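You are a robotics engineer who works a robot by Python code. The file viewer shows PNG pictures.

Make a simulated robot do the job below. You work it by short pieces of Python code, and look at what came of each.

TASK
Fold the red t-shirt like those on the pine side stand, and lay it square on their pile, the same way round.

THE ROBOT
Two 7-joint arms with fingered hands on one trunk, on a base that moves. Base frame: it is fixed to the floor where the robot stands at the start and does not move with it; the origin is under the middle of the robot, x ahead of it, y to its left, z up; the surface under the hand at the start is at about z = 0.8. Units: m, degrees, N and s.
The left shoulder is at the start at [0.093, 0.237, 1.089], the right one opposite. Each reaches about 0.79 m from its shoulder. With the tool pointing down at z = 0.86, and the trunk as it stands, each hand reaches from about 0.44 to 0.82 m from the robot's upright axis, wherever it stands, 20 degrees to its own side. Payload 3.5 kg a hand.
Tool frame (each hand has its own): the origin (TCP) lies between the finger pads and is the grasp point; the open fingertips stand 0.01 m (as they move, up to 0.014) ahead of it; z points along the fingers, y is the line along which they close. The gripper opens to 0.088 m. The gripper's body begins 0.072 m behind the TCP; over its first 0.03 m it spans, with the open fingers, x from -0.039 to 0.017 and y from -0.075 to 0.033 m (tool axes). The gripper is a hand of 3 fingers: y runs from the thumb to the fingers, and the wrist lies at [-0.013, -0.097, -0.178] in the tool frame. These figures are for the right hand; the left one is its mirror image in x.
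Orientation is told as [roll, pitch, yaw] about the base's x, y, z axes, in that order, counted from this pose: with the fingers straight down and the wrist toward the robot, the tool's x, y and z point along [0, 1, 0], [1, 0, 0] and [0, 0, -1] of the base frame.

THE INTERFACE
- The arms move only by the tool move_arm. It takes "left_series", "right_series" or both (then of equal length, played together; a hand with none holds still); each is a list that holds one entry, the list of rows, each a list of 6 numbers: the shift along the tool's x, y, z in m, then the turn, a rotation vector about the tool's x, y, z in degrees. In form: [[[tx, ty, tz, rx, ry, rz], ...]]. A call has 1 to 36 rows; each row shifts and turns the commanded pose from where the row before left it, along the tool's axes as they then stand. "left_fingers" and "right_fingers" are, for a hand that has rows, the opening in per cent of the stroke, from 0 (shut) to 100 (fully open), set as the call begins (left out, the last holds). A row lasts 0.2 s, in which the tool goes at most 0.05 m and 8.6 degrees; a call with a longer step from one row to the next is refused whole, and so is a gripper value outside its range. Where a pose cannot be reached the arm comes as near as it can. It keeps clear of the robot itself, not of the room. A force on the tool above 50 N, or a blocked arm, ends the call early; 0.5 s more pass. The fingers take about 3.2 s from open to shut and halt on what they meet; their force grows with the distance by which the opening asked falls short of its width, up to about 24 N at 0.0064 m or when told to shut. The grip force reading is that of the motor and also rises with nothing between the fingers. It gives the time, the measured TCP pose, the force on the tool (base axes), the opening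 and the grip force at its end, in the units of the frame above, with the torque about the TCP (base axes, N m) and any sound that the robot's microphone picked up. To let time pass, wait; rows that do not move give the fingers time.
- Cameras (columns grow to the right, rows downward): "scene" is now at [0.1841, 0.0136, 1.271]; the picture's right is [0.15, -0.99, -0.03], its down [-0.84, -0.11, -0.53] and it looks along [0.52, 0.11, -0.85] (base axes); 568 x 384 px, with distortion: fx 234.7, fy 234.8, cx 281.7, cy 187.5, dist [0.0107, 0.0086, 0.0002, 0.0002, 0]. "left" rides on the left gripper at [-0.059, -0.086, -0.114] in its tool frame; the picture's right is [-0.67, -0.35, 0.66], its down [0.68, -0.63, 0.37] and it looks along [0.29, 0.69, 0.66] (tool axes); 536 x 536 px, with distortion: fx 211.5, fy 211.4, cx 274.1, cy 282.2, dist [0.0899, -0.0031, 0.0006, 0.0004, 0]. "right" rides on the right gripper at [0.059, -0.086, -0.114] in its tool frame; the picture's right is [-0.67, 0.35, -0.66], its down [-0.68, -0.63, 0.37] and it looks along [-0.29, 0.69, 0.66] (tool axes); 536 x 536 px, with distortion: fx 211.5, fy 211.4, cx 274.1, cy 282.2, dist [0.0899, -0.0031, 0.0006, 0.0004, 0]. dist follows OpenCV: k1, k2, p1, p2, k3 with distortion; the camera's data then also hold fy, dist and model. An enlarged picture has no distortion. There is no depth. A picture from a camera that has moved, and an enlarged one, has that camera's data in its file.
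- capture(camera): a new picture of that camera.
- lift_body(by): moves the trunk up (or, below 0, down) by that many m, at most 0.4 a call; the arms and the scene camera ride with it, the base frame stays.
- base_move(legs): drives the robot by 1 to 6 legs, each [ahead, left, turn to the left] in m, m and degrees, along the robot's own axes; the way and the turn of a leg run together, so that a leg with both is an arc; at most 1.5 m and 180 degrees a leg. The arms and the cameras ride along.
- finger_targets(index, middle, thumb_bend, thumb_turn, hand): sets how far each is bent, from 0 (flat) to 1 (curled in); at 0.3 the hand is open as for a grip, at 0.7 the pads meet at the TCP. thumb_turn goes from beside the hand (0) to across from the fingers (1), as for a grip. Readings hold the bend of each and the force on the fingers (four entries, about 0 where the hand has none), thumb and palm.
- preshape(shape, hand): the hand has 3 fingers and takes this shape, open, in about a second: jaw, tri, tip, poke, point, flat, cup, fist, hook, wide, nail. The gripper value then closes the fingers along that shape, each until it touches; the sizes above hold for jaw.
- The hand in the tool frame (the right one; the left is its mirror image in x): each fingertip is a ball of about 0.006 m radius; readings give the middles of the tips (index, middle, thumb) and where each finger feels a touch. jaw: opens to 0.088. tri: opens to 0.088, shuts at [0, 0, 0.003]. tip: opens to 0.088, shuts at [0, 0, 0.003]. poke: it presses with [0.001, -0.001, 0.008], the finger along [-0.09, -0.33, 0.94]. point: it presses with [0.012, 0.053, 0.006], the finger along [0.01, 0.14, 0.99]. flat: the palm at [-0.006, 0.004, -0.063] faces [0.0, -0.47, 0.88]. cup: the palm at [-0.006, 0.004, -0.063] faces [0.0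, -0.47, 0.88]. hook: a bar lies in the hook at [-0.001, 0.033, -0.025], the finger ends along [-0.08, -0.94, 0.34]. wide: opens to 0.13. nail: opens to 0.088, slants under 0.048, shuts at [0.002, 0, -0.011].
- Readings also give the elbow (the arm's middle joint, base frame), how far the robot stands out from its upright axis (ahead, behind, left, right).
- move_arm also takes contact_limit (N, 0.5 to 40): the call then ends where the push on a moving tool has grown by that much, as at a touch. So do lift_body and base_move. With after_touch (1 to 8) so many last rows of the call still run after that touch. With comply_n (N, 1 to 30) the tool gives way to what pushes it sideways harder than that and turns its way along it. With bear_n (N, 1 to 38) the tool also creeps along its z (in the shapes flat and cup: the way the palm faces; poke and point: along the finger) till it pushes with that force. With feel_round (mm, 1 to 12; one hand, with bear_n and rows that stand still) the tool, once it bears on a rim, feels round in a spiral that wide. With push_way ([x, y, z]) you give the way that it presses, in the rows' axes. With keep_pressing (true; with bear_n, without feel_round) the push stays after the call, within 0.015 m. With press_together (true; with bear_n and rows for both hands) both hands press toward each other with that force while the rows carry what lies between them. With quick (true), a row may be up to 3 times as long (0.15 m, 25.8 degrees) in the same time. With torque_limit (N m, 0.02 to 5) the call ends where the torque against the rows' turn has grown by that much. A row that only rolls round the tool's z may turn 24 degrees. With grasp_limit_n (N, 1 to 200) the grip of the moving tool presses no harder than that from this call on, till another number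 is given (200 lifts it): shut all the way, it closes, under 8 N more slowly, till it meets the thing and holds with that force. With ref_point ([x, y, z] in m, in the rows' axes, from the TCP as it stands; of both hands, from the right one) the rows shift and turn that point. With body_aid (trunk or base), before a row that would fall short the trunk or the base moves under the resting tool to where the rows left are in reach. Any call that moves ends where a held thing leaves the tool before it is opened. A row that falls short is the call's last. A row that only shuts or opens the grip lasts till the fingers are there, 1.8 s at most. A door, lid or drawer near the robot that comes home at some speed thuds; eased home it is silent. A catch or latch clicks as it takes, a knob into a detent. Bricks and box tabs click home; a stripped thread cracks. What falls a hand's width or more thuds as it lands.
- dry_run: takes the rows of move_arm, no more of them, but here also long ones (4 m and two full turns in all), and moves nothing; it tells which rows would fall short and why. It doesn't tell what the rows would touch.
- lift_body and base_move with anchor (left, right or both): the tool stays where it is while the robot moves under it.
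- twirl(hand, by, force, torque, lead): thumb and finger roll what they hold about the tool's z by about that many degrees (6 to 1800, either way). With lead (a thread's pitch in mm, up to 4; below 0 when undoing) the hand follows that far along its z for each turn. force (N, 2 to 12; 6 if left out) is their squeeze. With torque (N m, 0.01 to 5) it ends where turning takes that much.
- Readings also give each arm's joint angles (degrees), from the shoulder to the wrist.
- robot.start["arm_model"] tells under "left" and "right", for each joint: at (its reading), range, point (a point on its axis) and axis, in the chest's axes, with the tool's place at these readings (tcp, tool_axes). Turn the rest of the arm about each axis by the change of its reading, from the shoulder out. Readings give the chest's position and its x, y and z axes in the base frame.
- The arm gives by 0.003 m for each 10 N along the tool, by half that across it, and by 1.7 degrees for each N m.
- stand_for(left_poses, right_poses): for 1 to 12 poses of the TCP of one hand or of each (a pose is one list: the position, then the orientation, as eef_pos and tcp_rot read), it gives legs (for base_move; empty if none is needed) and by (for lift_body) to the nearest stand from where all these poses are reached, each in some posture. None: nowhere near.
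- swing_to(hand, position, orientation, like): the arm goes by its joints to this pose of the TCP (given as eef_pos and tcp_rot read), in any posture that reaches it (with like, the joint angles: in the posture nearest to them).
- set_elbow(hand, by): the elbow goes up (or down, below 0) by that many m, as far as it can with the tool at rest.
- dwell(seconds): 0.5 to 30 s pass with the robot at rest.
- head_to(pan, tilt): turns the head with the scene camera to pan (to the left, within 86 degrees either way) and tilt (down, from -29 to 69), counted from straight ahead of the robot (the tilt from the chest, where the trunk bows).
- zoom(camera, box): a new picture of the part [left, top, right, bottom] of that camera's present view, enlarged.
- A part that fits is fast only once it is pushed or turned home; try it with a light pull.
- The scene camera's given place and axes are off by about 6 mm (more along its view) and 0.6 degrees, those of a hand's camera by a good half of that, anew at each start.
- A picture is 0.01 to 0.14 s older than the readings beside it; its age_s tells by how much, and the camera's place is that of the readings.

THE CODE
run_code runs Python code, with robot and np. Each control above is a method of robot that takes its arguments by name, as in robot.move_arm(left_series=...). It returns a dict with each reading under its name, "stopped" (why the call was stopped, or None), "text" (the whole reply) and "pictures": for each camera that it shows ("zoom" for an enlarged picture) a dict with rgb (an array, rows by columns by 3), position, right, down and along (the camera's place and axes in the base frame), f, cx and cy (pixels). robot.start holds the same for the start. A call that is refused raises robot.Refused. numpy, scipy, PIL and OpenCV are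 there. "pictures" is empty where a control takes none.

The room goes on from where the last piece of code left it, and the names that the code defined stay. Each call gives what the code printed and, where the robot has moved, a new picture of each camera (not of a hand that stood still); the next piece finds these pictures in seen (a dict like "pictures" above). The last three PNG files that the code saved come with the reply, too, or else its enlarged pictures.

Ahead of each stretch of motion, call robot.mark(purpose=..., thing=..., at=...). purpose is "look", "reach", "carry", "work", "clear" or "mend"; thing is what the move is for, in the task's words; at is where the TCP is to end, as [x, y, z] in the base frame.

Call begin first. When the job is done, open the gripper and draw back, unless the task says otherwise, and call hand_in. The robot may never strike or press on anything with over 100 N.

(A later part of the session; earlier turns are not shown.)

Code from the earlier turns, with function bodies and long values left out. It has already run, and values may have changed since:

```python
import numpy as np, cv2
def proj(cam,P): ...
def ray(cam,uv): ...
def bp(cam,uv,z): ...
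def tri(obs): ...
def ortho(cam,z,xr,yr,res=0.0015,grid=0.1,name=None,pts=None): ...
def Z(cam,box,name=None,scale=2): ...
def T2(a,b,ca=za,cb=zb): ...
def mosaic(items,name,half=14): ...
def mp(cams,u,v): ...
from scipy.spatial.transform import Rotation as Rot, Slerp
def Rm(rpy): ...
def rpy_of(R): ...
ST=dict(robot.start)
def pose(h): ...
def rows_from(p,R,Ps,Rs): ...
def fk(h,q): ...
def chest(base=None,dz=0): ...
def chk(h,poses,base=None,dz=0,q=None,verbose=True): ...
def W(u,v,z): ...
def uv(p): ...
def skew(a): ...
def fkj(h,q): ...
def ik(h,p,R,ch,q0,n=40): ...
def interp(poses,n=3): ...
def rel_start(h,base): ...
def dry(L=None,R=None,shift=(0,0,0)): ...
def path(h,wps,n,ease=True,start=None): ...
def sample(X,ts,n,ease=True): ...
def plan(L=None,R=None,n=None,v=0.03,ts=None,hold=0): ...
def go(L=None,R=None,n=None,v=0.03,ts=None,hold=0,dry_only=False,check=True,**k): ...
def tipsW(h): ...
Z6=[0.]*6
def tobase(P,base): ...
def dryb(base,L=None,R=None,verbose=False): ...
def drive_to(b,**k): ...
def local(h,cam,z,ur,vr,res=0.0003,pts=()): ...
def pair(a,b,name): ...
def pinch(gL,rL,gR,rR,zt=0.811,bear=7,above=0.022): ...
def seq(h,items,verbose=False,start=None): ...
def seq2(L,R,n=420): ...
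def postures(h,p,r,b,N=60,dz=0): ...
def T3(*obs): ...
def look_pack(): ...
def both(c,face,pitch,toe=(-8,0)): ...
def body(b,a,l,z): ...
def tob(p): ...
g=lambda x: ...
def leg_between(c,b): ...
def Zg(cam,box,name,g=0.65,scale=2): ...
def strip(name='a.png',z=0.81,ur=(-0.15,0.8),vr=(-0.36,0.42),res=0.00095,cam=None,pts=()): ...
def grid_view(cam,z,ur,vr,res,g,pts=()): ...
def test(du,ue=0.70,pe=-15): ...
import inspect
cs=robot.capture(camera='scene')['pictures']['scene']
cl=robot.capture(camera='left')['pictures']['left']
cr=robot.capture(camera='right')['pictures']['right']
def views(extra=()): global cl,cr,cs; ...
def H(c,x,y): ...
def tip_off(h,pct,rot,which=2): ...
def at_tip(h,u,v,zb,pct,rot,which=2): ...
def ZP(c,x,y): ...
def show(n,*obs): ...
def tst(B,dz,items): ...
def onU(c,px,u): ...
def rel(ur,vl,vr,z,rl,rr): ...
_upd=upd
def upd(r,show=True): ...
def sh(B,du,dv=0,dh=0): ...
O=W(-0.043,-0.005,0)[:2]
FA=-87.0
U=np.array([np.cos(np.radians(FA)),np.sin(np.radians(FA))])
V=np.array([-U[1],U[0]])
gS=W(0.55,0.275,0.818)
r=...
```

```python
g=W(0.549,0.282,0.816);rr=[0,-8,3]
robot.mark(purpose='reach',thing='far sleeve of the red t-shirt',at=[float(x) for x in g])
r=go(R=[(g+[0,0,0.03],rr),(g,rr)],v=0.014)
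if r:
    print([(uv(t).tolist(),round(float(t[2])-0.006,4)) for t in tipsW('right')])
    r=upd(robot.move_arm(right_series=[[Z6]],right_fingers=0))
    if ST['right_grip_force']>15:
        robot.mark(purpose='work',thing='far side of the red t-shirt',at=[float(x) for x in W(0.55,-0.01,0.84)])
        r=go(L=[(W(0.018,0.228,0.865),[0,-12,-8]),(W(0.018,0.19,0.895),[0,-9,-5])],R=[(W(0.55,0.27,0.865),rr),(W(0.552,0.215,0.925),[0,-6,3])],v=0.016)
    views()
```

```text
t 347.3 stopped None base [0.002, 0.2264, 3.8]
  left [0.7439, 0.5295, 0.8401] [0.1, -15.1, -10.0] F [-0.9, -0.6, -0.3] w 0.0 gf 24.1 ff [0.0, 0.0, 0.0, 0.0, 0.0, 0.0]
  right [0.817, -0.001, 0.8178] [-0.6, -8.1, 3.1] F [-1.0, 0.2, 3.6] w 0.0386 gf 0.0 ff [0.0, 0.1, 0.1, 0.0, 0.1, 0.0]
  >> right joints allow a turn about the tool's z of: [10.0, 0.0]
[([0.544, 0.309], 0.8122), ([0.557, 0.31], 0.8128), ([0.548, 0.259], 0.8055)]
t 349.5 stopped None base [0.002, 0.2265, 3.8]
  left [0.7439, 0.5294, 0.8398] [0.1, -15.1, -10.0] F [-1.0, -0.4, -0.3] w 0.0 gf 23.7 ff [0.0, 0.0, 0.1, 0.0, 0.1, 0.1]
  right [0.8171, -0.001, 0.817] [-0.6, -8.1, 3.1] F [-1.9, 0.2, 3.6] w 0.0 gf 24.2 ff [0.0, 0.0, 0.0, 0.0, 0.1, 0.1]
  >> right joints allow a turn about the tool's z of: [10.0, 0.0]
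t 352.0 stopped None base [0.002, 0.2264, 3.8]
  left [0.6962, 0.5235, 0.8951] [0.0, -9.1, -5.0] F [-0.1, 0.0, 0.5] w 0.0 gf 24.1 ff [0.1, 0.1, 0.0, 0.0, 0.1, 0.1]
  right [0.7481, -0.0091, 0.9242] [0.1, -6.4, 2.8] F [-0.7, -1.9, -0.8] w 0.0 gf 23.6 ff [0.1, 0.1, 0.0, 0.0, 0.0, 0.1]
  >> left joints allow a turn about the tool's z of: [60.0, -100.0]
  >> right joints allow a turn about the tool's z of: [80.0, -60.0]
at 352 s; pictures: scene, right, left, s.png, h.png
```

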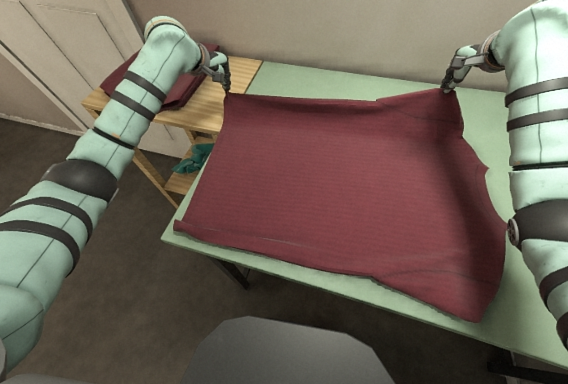

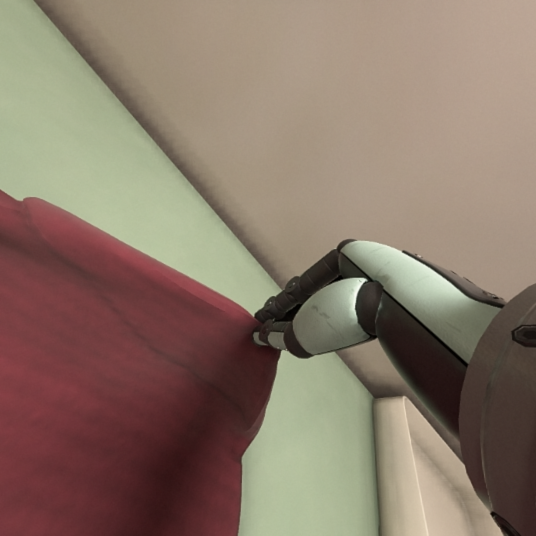

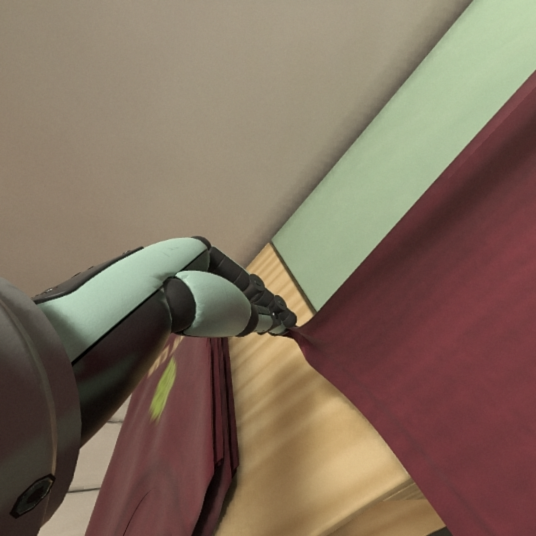

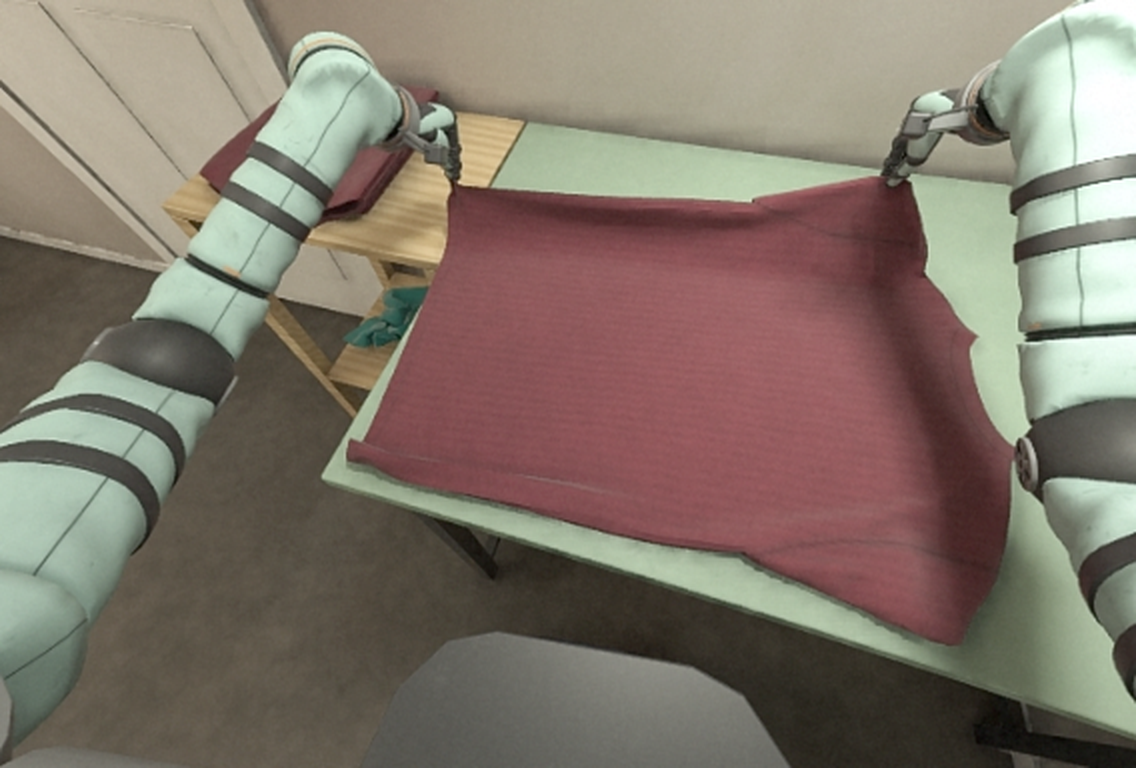

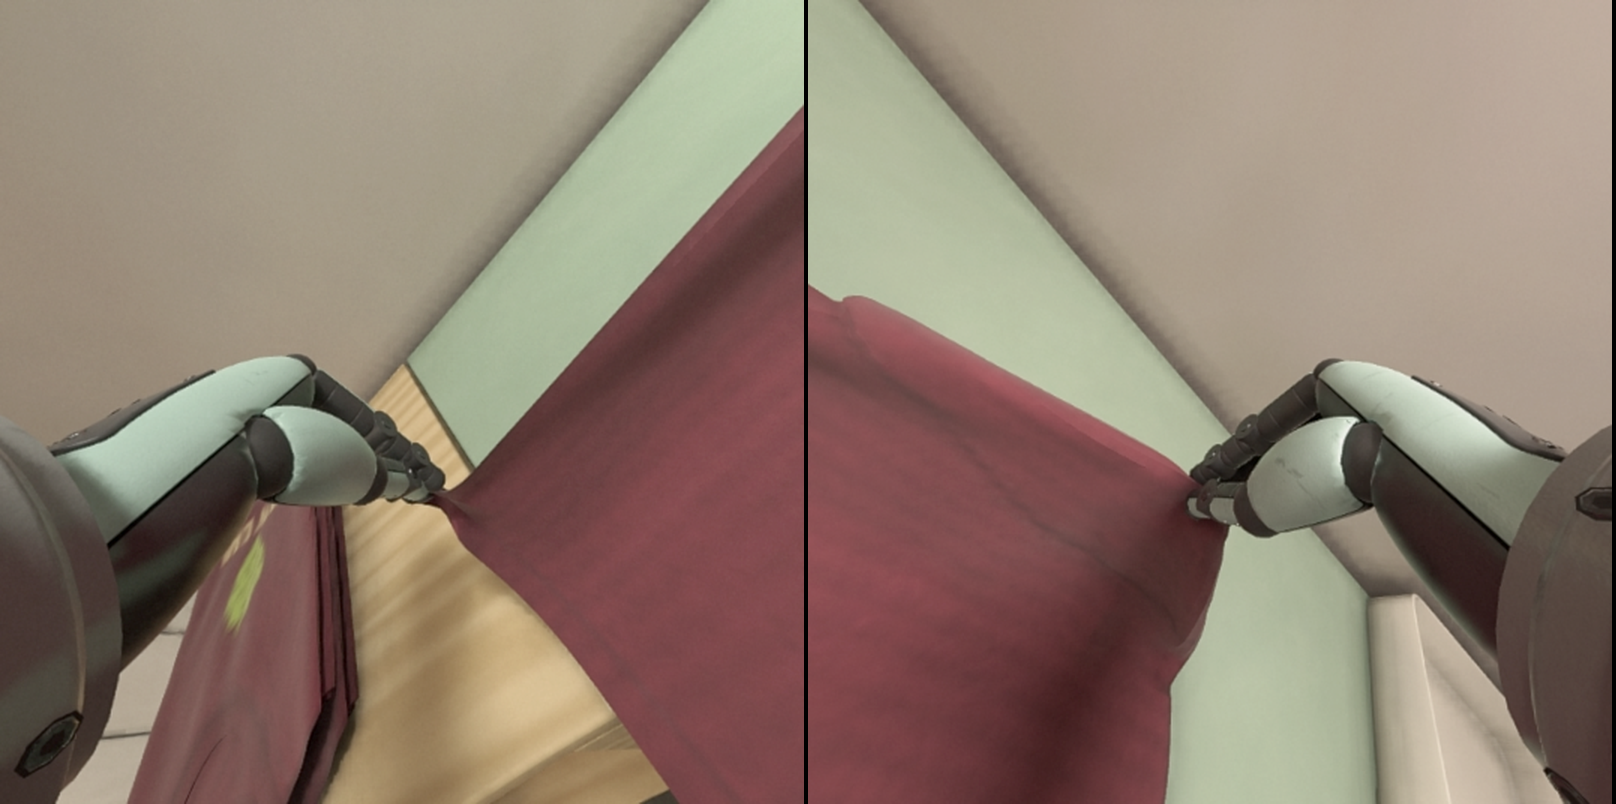

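```python
L=[(W(0.017,0.135,0.907),[0,-5,-3]),(W(0.017,0.075,0.885),[0,0,0]),(W(0.017,0.038,0.838),[0,4,0])]
R=[(W(0.554,0.14,0.942),[0,-2,3]),(W(0.555,0.055,0.913),[0,3,3]),(W(0.555,0.003,0.848),[0,8,3])]
r=go(L=L,R=R,v=0.016)
views()
strip('a.png',cam=cs,z=0.815,ur=(-0.1,0.8),vr=(-0.33,0.40))
```

```text
t 357.4 stopped stopped in row 18 (right hand): the arm was blocked; the commanded pose is now the measured one base [0.0019, 0.2265, 3.8]
  left [0.5469, 0.5177, 0.8448] [-0.1, 3.8, -0.3] F [0.1, -1.0, 0.0] w 0.0 gf 24.0 ff [0.0, 0.1, 0.1, 0.0, 0.0, 0.1]
  right [0.5415, -0.0218, 0.8606] [-0.1, 7.4, 2.9] F [-0.2, -0.6, 0.9] w 0.0 gf 24.4 ff [0.0, 0.0, 0.1, 0.1, 0.1, 0.0]
  >> left joints allow a turn about the tool's z of: [130.0, -50.0]
  >> right joints allow a turn about the tool's z of: [30.0, -120.0]
  >> the right forearm leant on something, up to 41 N
  >> hardest press of base, trunk or arm so far: 40 N
  >> stopped in row 18 (right hand): the arm was blocked; the commanded pose is now the measured one
at 357 s; hardest press of base, trunk or arm so far: 40 N; pictures: scene, right, left, s.png, h.png, a.png
```

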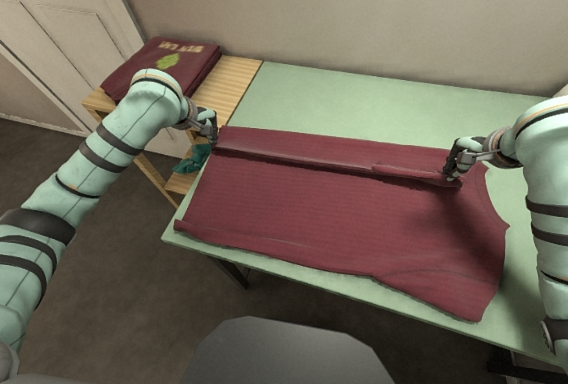

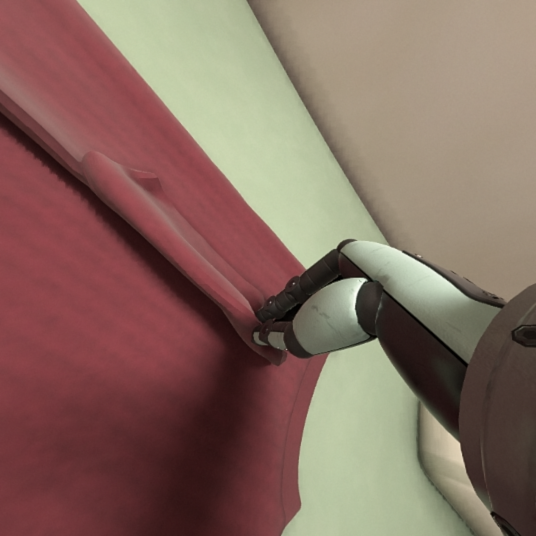

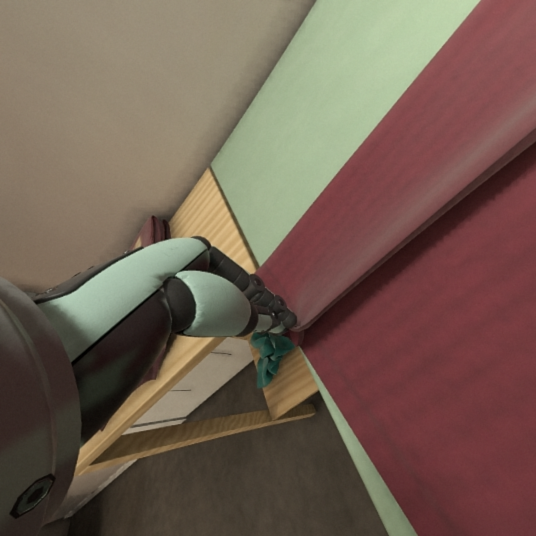

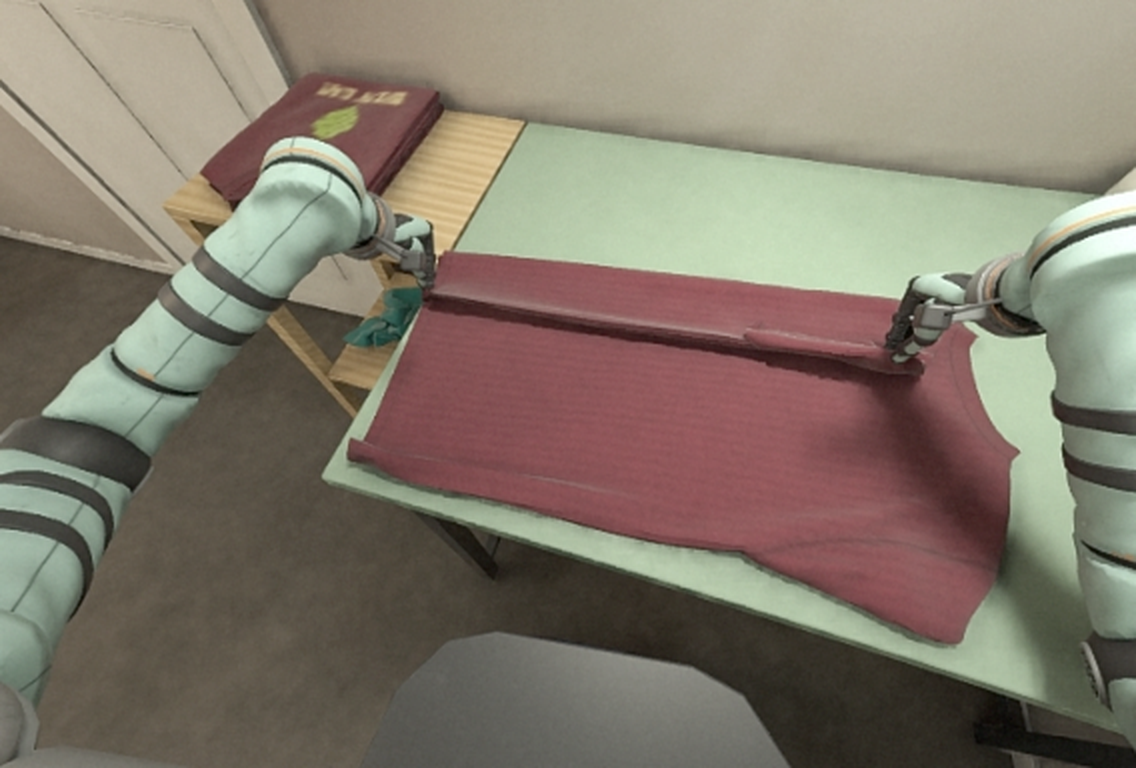

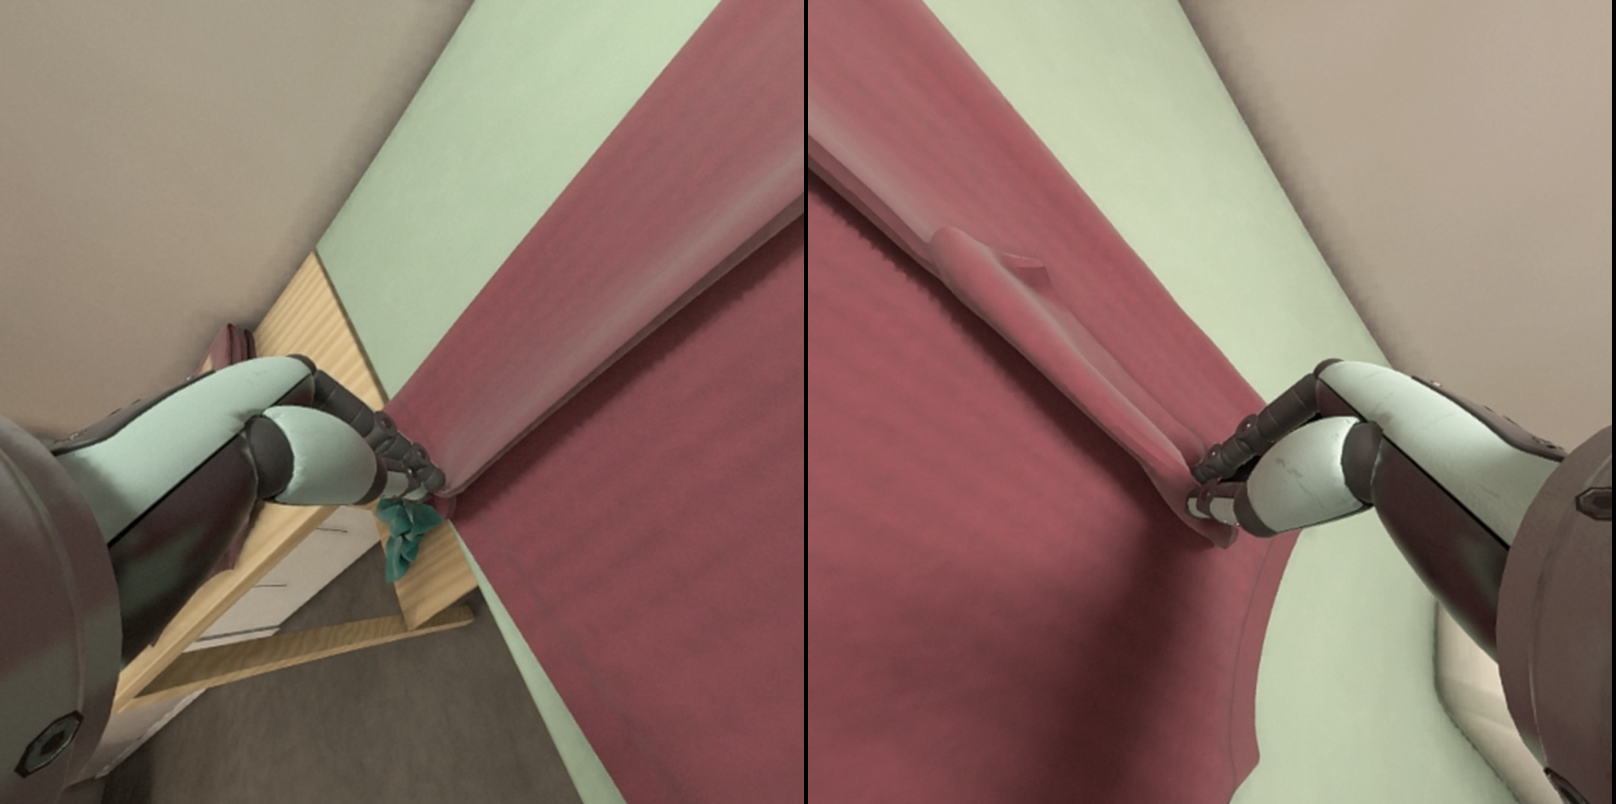

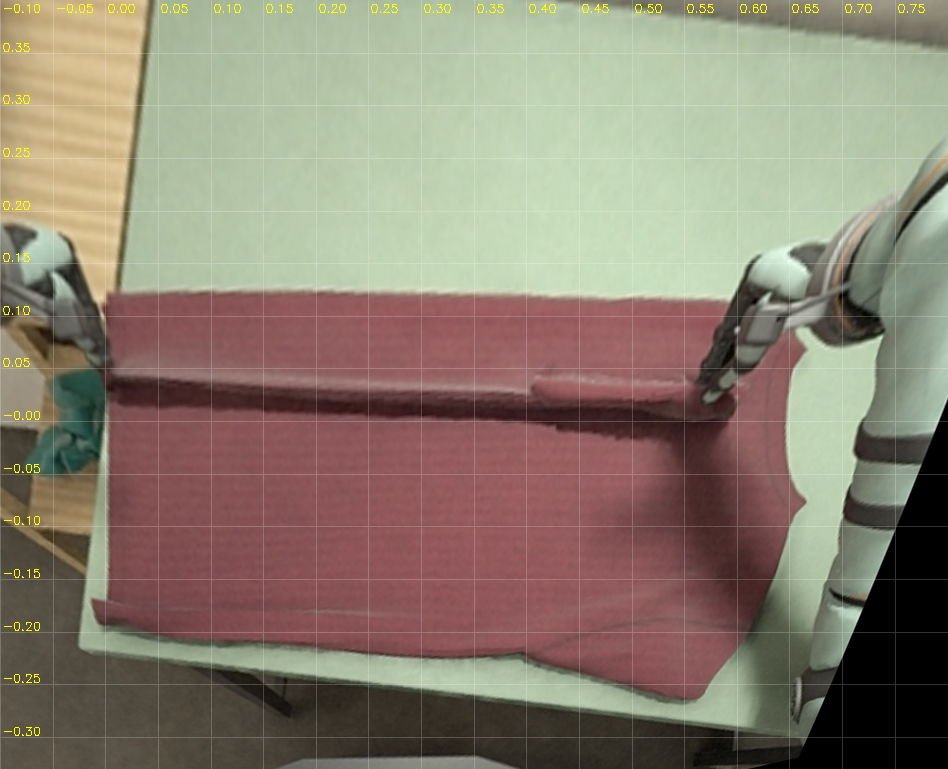

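```python
print(ST['right_elbow'],ST['right_joint angles'],ST['left_elbow'],ST['left_joint angles'])
print(robot.dry_run(right_series=[[[0,0,0.01,0,0,0]]])['text'])
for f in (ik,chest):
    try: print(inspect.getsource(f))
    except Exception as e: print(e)
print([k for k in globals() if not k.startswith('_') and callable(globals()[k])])
```

```text
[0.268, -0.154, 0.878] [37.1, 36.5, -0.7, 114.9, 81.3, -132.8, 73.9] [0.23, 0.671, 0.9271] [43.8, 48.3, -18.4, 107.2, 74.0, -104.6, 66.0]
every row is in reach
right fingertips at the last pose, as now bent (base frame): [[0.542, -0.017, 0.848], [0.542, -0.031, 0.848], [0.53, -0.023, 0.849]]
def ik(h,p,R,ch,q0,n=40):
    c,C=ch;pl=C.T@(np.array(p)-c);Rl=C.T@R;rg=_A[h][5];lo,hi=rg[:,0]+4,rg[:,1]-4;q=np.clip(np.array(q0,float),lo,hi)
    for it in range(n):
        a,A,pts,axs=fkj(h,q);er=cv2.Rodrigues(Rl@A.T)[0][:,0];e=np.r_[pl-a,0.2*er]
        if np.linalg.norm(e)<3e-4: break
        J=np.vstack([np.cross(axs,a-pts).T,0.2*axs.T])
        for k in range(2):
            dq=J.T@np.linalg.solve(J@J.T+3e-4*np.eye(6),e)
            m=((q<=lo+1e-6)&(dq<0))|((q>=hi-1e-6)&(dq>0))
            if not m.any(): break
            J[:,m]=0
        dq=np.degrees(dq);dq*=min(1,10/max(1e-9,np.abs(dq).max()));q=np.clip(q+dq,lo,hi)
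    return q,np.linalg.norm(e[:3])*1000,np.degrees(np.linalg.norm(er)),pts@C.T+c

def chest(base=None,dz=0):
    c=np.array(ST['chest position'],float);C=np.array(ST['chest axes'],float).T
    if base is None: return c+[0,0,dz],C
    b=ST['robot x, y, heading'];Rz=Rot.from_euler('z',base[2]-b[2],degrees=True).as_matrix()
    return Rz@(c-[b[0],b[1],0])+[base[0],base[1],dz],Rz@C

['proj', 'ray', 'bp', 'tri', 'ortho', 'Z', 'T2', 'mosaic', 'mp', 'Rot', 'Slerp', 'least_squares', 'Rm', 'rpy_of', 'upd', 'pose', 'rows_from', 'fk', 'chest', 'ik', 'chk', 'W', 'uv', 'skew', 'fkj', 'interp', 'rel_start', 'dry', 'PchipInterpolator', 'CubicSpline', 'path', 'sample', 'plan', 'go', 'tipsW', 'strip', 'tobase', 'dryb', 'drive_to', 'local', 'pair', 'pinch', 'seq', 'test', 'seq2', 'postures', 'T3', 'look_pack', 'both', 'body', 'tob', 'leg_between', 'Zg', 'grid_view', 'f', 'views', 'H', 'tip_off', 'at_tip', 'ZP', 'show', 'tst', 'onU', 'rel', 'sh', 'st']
at 358 s; hardest press of base, trunk or arm so far: 40 N; pictures: scene
```

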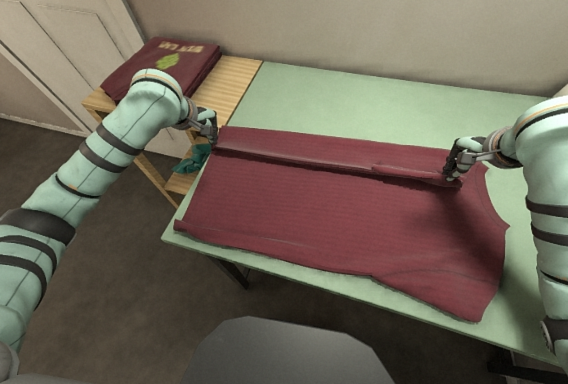

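```python
robot.mark(purpose='mend',thing='right elbow',at=[float(x) for x in pose('right')[0]])
r=upd(robot.set_elbow(hand='right',by=0.2))
print(ST['right_elbow'],ST['right_joint angles'])
r=upd(robot.set_elbow(hand='left',by=0.14))
print(ST['left_elbow'],ST['left_joint angles'])
def elbow_track(h,rows):
    p,R=pose(h);q=np.array(ST[h+'_joint angles'],float);ch=chest();out=[]
    for w in rows:
        p=p+R@np.array(w[:3]);R=R@Rot.from_rotvec(np.radians(w[3:])).as_matrix()
        q,ep,er,pts=ik(h,p,R,ch,q);out.append(pts[3])
    return np.array(out)
def go(L=None,R=None,n=None,v=0.03,ts=None,hold=0,dry_only=False,check=True,zmin=0.965,**k):
    kw=plan(L,R,n,v,ts,hold);low=False
    for key,rows in kw.items():
        h=key.split('_')[0];e=elbow_track(h,rows[0]);i=e[:,2].argmin()
        print('  elbow',h,'now',ST[h+'_elbow'],'lowest',np.round(e[i],3),'end',np.round(e[-1],3));low|=e[i,2]<zmin
    t=robot.dry_run(**kw)['text']
    if dry_only or low or not t.startswith('every row is in reach'):
        print('DRY',len(list(kw.values())[0][0]),'rows:','ELBOW LOW' if low else '',t[:400]);return None
    r=upd(robot.move_arm(**kw,**k));print('  elbows',ST['left_elbow'],ST['right_elbow']);return r
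views()
pair(grid_view(cl,0.812,(-0.06,0.36),(-0.15,0.22),0.0006,.05),grid_view(cr,0.812,(0.33,0.75),(-0.15,0.22),0.0006,.05),'a.png')
```

```text
t 359.3 stopped None base [0.002, 0.2265, 3.8]
  left [0.5472, 0.5176, 0.8448] [-0.1, 3.8, -0.3] F [0.1, -0.6, 0.9] w 0.0 gf 24.1 ff [0.0, 0.0, 0.0, 0.0, 0.0, 0.1]
  right [0.5417, -0.0214, 0.8607] [-0.2, 7.4, 2.8] F [-0.1, 0.3, 0.5] w 0.0 gf 23.7 ff [0.0, 0.1, 0.1, 0.0, 0.0, 0.1]
  >> hardest press of base, trunk or arm so far: 40 N
[0.28, -0.256, 1.078] [63.0, 79.4, -53.5, 116.6, 83.5, -81.0, 81.8]
t 360.7 stopped None base [0.002, 0.2265, 3.8]
  left [0.5467, 0.5175, 0.8441] [-0.1, 3.8, -0.3] F [0.5, -1.2, 0.5] w 0.0 gf 24.1 ff [0.1, 0.1, 0.1, 0.0, 0.1, 0.0]
  right [0.5415, -0.0218, 0.8608] [-0.1, 7.4, 2.8] F [-0.5, 0.1, 0.4] w 0.0 gf 24.1 ff [0.0, 0.0, 0.0, 0.1, 0.1, 0.0]
  >> hardest press of base, trunk or arm so far: 40 N
[0.244, 0.719, 1.071] [69.7, 73.0, -62.4, 108.6, 76.9, -71.9, 75.5]
at 361 s; hardest press of base, trunk or arm so far: 40 N; pictures: scene, s.png, h.png, a.png
```

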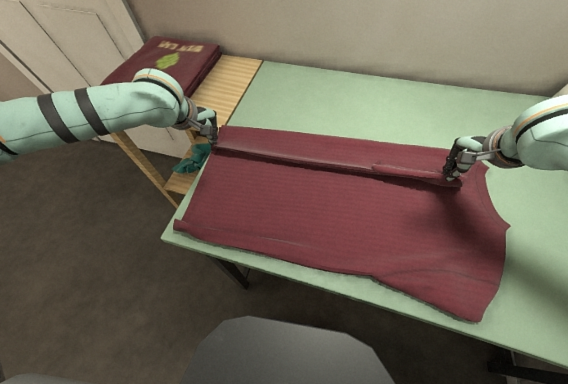

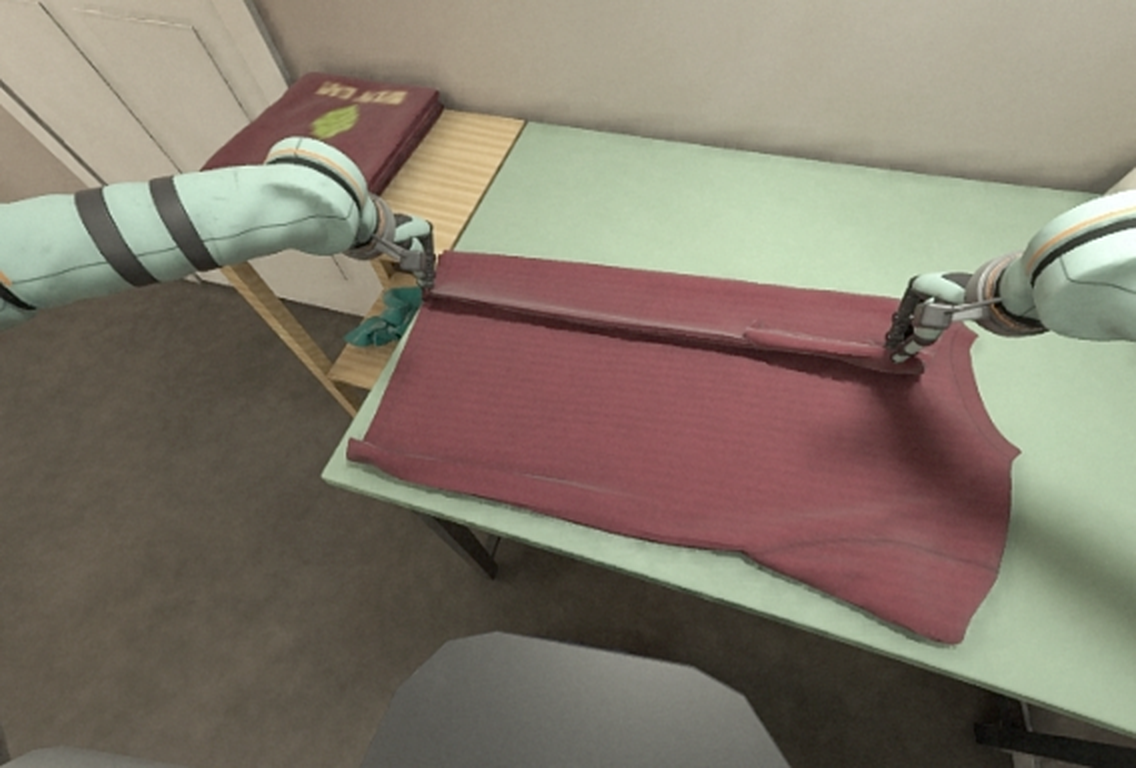

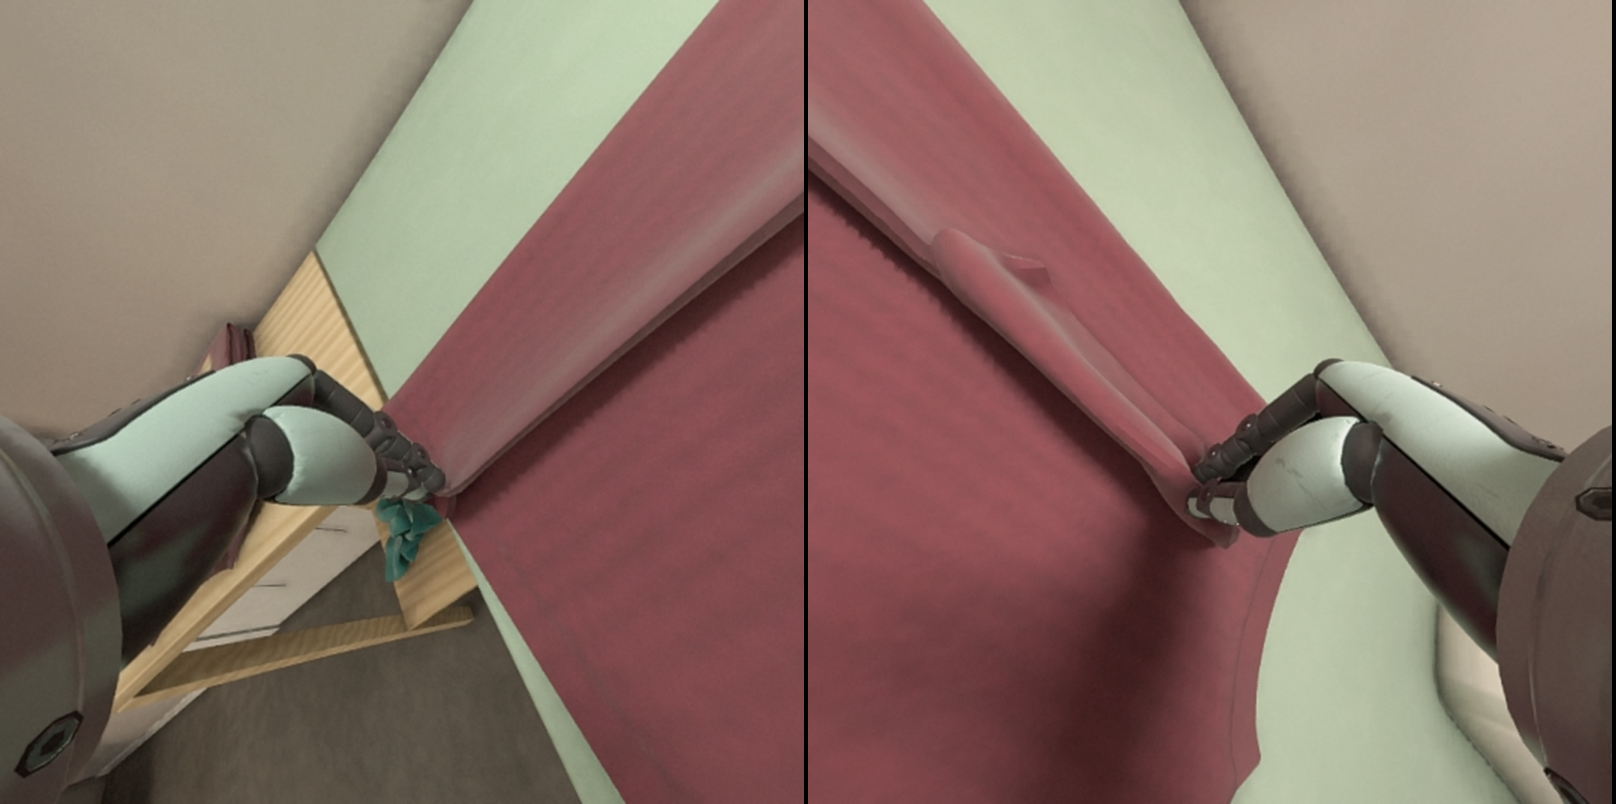

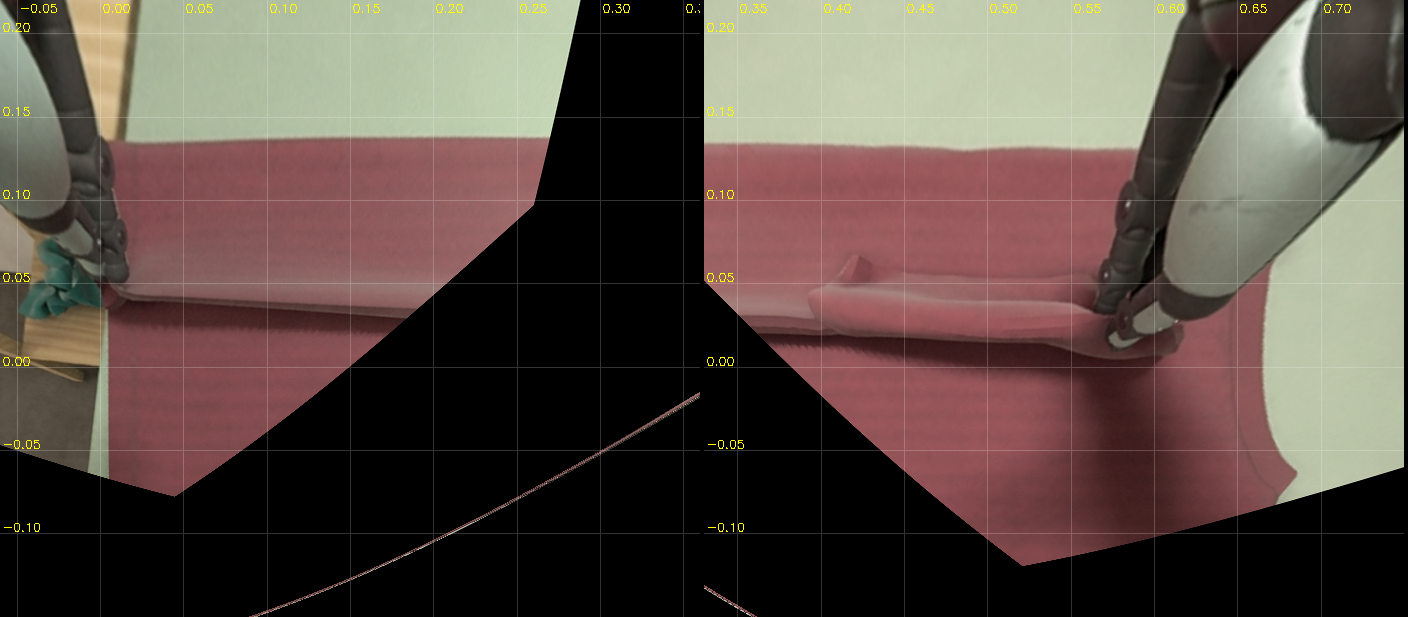

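```python
robot.mark(purpose='work',thing='far side of the red t-shirt',at=[float(x) for x in W(0.555,0.018,0.84)])
r=go(L=[(W(0.017,0.038,0.829),[0,3,0])],R=[(W(0.555,0.018,0.839),[0,5,3])],v=0.012)
if r:
    robot.mark(purpose='clear',thing='far side of the red t-shirt',at=[float(x) for x in W(0.555,0.0,0.9)])
    r=upd(robot.move_arm(left_series=[[Z6]],right_series=[[Z6]],left_fingers=35,right_fingers=35))
    r=go(L=[(W(0.017,0.036,0.865),[0,2,0]),(W(0.03,0.0,0.90),[0,0,0])],R=[(W(0.555,0.016,0.875),[0,3,3]),(W(0.555,-0.015,0.91),[0,0,3])],v=0.02)
    views()
    pair(grid_view(cl,0.814,(-0.06,0.36),(-0.15,0.22),0.0006,.05),grid_view(cr,0.816,(0.33,0.75),(-0.15,0.22),0.0006,.05),'a.png')
```

```text
elbow left now [0.244, 0.719, 1.071] lowest [0.245 0.717 1.061] end [0.245 0.717 1.061]
  elbow right now [0.28, -0.256, 1.077] lowest [ 0.284 -0.252  1.059] end [ 0.284 -0.252  1.059]
t 362.4 stopped None base [0.002, 0.2264, 3.8]
  left [0.5452, 0.5182, 0.8293] [0.1, 2.9, 0.0] F [-0.2, 0.2, 1.1] w 0.0 gf 24.1 ff [0.0, 0.1, 0.1, 0.0, 0.0, 0.0]
  right [0.5529, -0.0212, 0.8391] [0.1, 4.8, 3.1] F [-0.9, 0.2, 0.7] w 0.0 gf 23.7 ff [0.1, 0.0, 0.0, 0.0, 0.0, 0.1]
  >> left joints allow a turn about the tool's z of: [140.0, -70.0]
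  >> right joints allow a turn about the tool's z of: [60.0, -130.0]
  >> hardest press of base, trunk or arm so far: 40 N
  elbows [0.242, 0.719, 1.062] [0.281, -0.254, 1.062]
t 363.6 stopped None base [0.002, 0.2265, 3.8]
  left [0.5452, 0.5181, 0.8293] [0.1, 2.9, 0.1] F [0.0, 0.5, 1.0] w 0.0315 gf 0.0 ff [0.1, 0.1, 0.0, 0.0, 0.1, 0.1]
  right [0.5529, -0.0213, 0.839] [0.1, 4.8, 3.2] F [-0.8, -0.1, 0.5] w 0.0315 gf 0.0 ff [0.0, 0.0, 0.0, 0.1, 0.0, 0.0]
  >> left joints allow a turn about the tool's z of: [140.0, -70.0]
  >> right joints allow a turn about the tool's z of: [60.0, -130.0]
  >> hardest press of base, trunk or arm so far: 40 N
  elbow left now [0.242, 0.719, 1.062] lowest [0.243 0.719 1.066] end [0.223 0.732 1.101]
  elbow right now [0.281, -0.254, 1.062] lowest [ 0.283 -0.254  1.065] end [ 0.255 -0.272  1.106]
t 365.3 stopped None base [0.002, 0.2264, 3.8]
  left [0.5066, 0.5023, 0.8996] [-0.2, -0.1, 0.2] F [0.6, 0.6, 0.0] w 0.0315 gf 0.1 ff [0.1, 0.1, 0.1, 0.0, 0.0, 0.1]
  right [0.5195, -0.0222, 0.9099] [-0.1, 0.2, 3.1] F [0.1, -0.7, -0.1] w 0.0313 gf 0.0 ff [0.1, 0.0, 0.0, 0.1, 0.0, 0.0]
  >> left joints allow a turn about the tool's z of: [130.0, -60.0]
  >> right joints allow a turn about the tool's z of: [60.0, -120.0]
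  >> hardest press of base, trunk or arm so far: 40 N
  elbows [0.221, 0.734, 1.102] [0.253, -0.272, 1.108]
at 365 s; hardest press of base, trunk or arm so far: 40 N; pictures: scene, right, left, s.png, h.png, a.png
```

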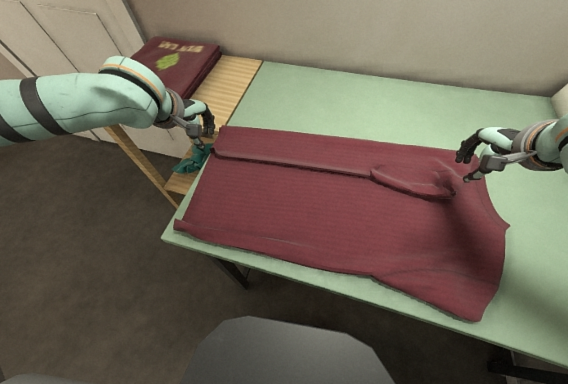

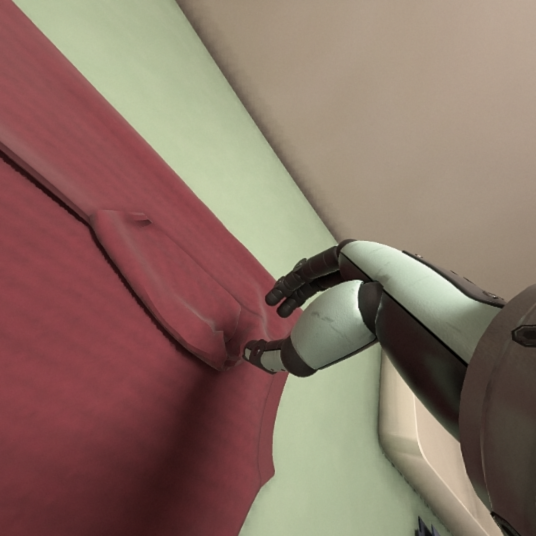

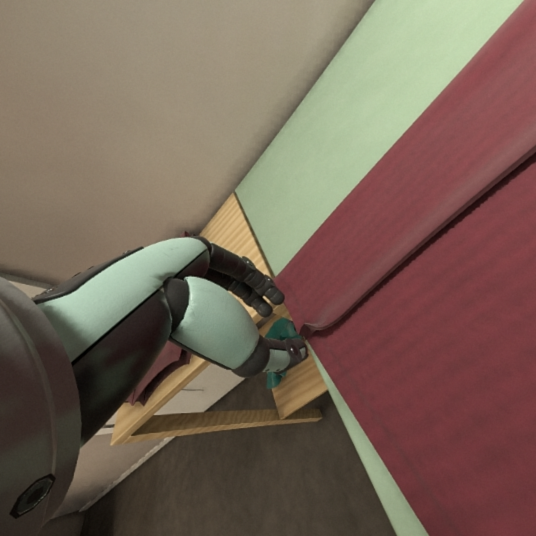

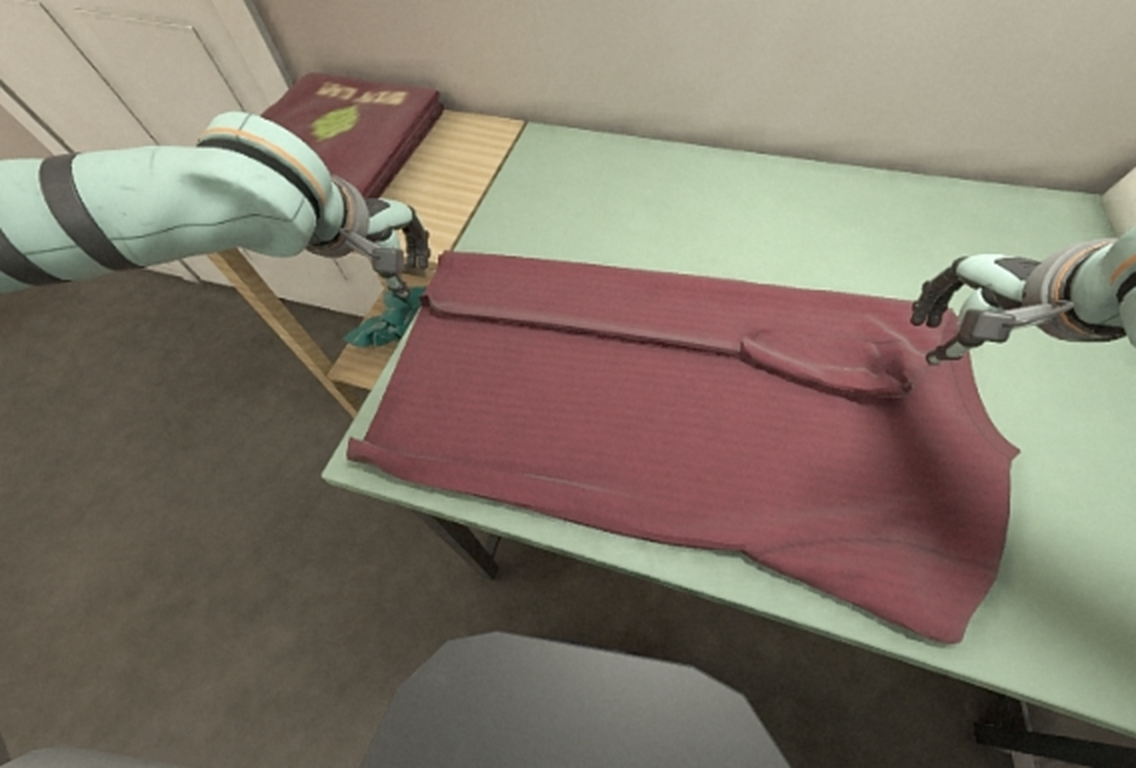

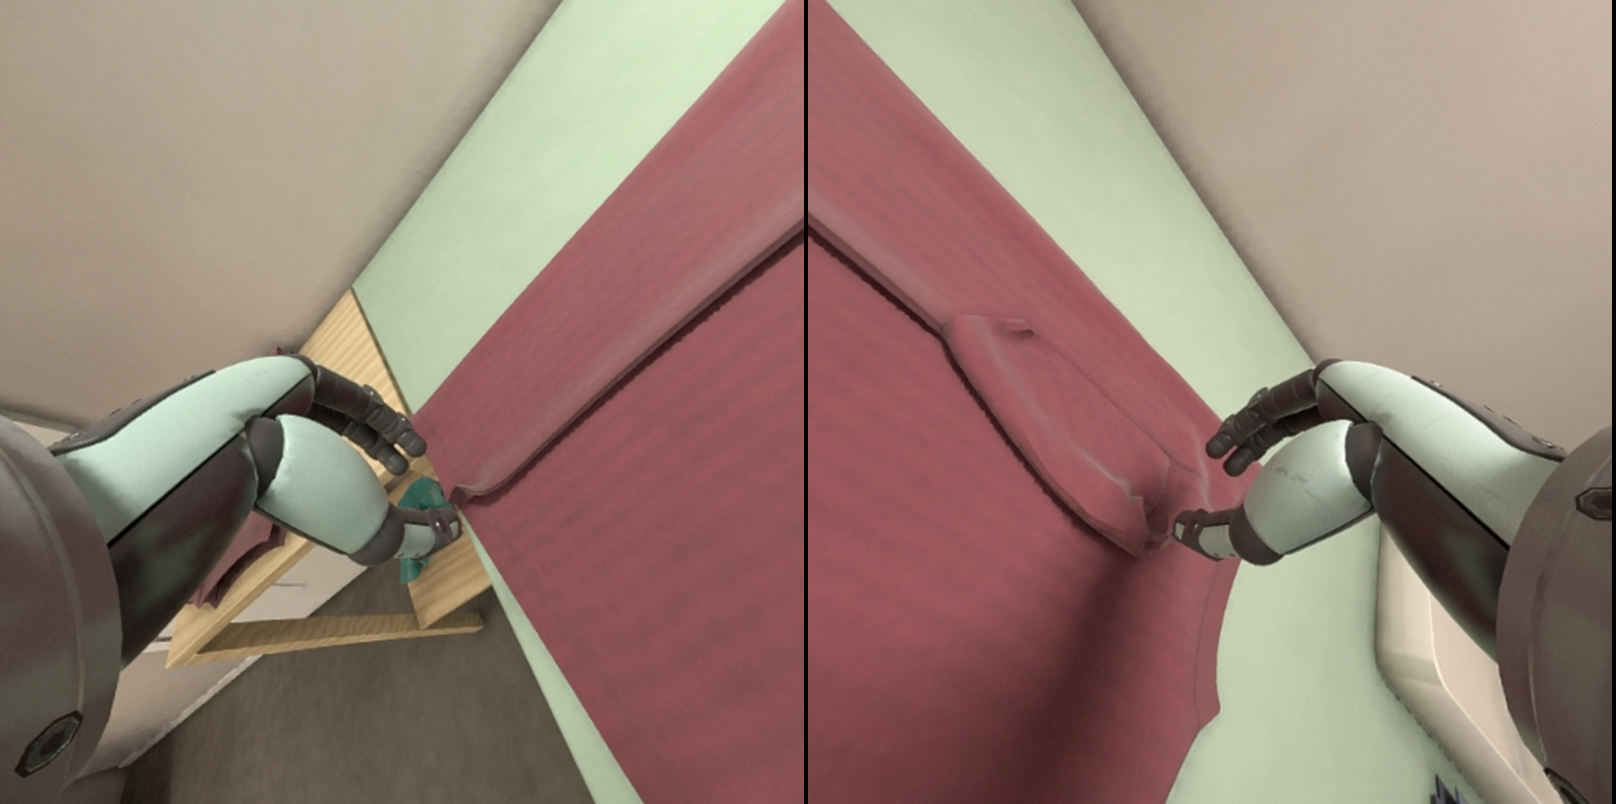

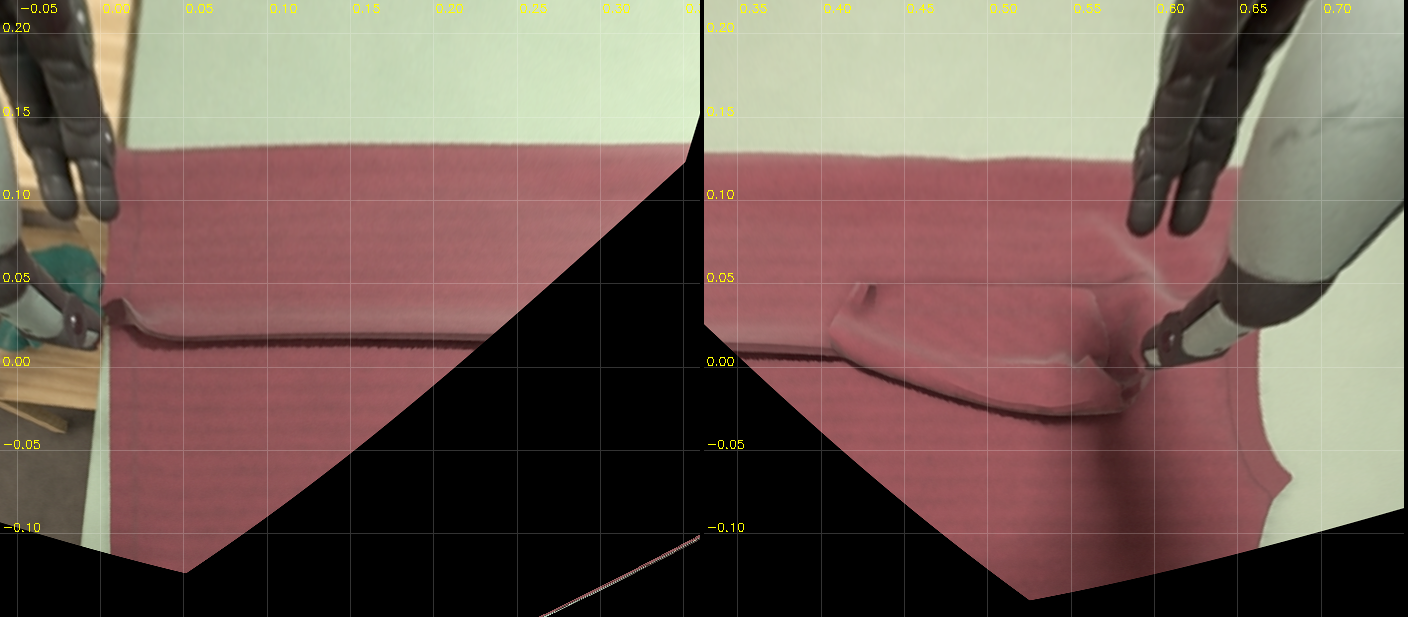

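```python
_u2=upd
def upd(r,show=True):
    _upd(r,show)
    for l in r.get('text','').split('\n'):
        if any(k in l for k in ('leant','stopped in','sound','thud','left the','slip')): print('  >>',l[:200])
    return r
gl=W(0.02,-0.175,0.88);gr=W(0.545,-0.235,0.885)
robot.mark(purpose='reach',thing='near side of the red t-shirt',at=[float(x) for x in gl])
r=drive_to([-0.115,0.225,3])
r=go(L=[(gl,[0,0,3])],R=[(gr,[0,0,3])],v=0.025,left_fingers=45,right_fingers=45)
views()
pair(grid_view(cl,0.812,(-0.08,0.34),(-0.30,0.07),0.0006,.05),grid_view(cr,0.812,(0.33,0.75),(-0.32,0.05),0.0006,.05),'a.png')
```

```text
leg [-0.117  0.006 -0.8  ]
t 367.1 stopped None base [-0.119, 0.2218, 2.8]
  left [0.3928, 0.4928, 0.8989] [-0.2, 0.0, -0.8] F [-0.8, 0.0, -0.2] w 0.0315 gf 0.1 ff [0.0, 0.0, 0.1, 0.1, 0.1, 0.0]
  right [0.3968, -0.032, 0.9094] [-0.1, 0.3, 2.2] F [-0.3, -0.2, 0.3] w 0.0313 gf 0.0 ff [0.0, 0.0, 0.0, 0.0, 0.0, 0.0]
  elbow left now [0.11, 0.728, 1.102] lowest [0.106 0.73  1.101] end [0.075 0.744 1.11 ]
  elbow right now [0.126, -0.278, 1.108] lowest [ 0.085 -0.234  0.907] end [ 0.08  -0.236  0.907]
DRY 5 rows: ELBOW LOW right hand would fall short: row 5 (row 5: joint 4 at its end (1 is at the shoulder); short by 0.012 m and 0.0 degrees; another posture of the arm reaches the last pose; with body_aid the robot looks for a place from which the rows are in reach)
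left fingertips at the last pose, as now bent (base frame): [[0.353, 0.499, 0.877], [0.352, 0.514, 0.877], [0.309, 0.502, 0.878]]
right fingertips at the
at 367 s; hardest press of base, trunk or arm so far: 40 N; pictures: scene, right, left, s.png, h.png, a.png
```

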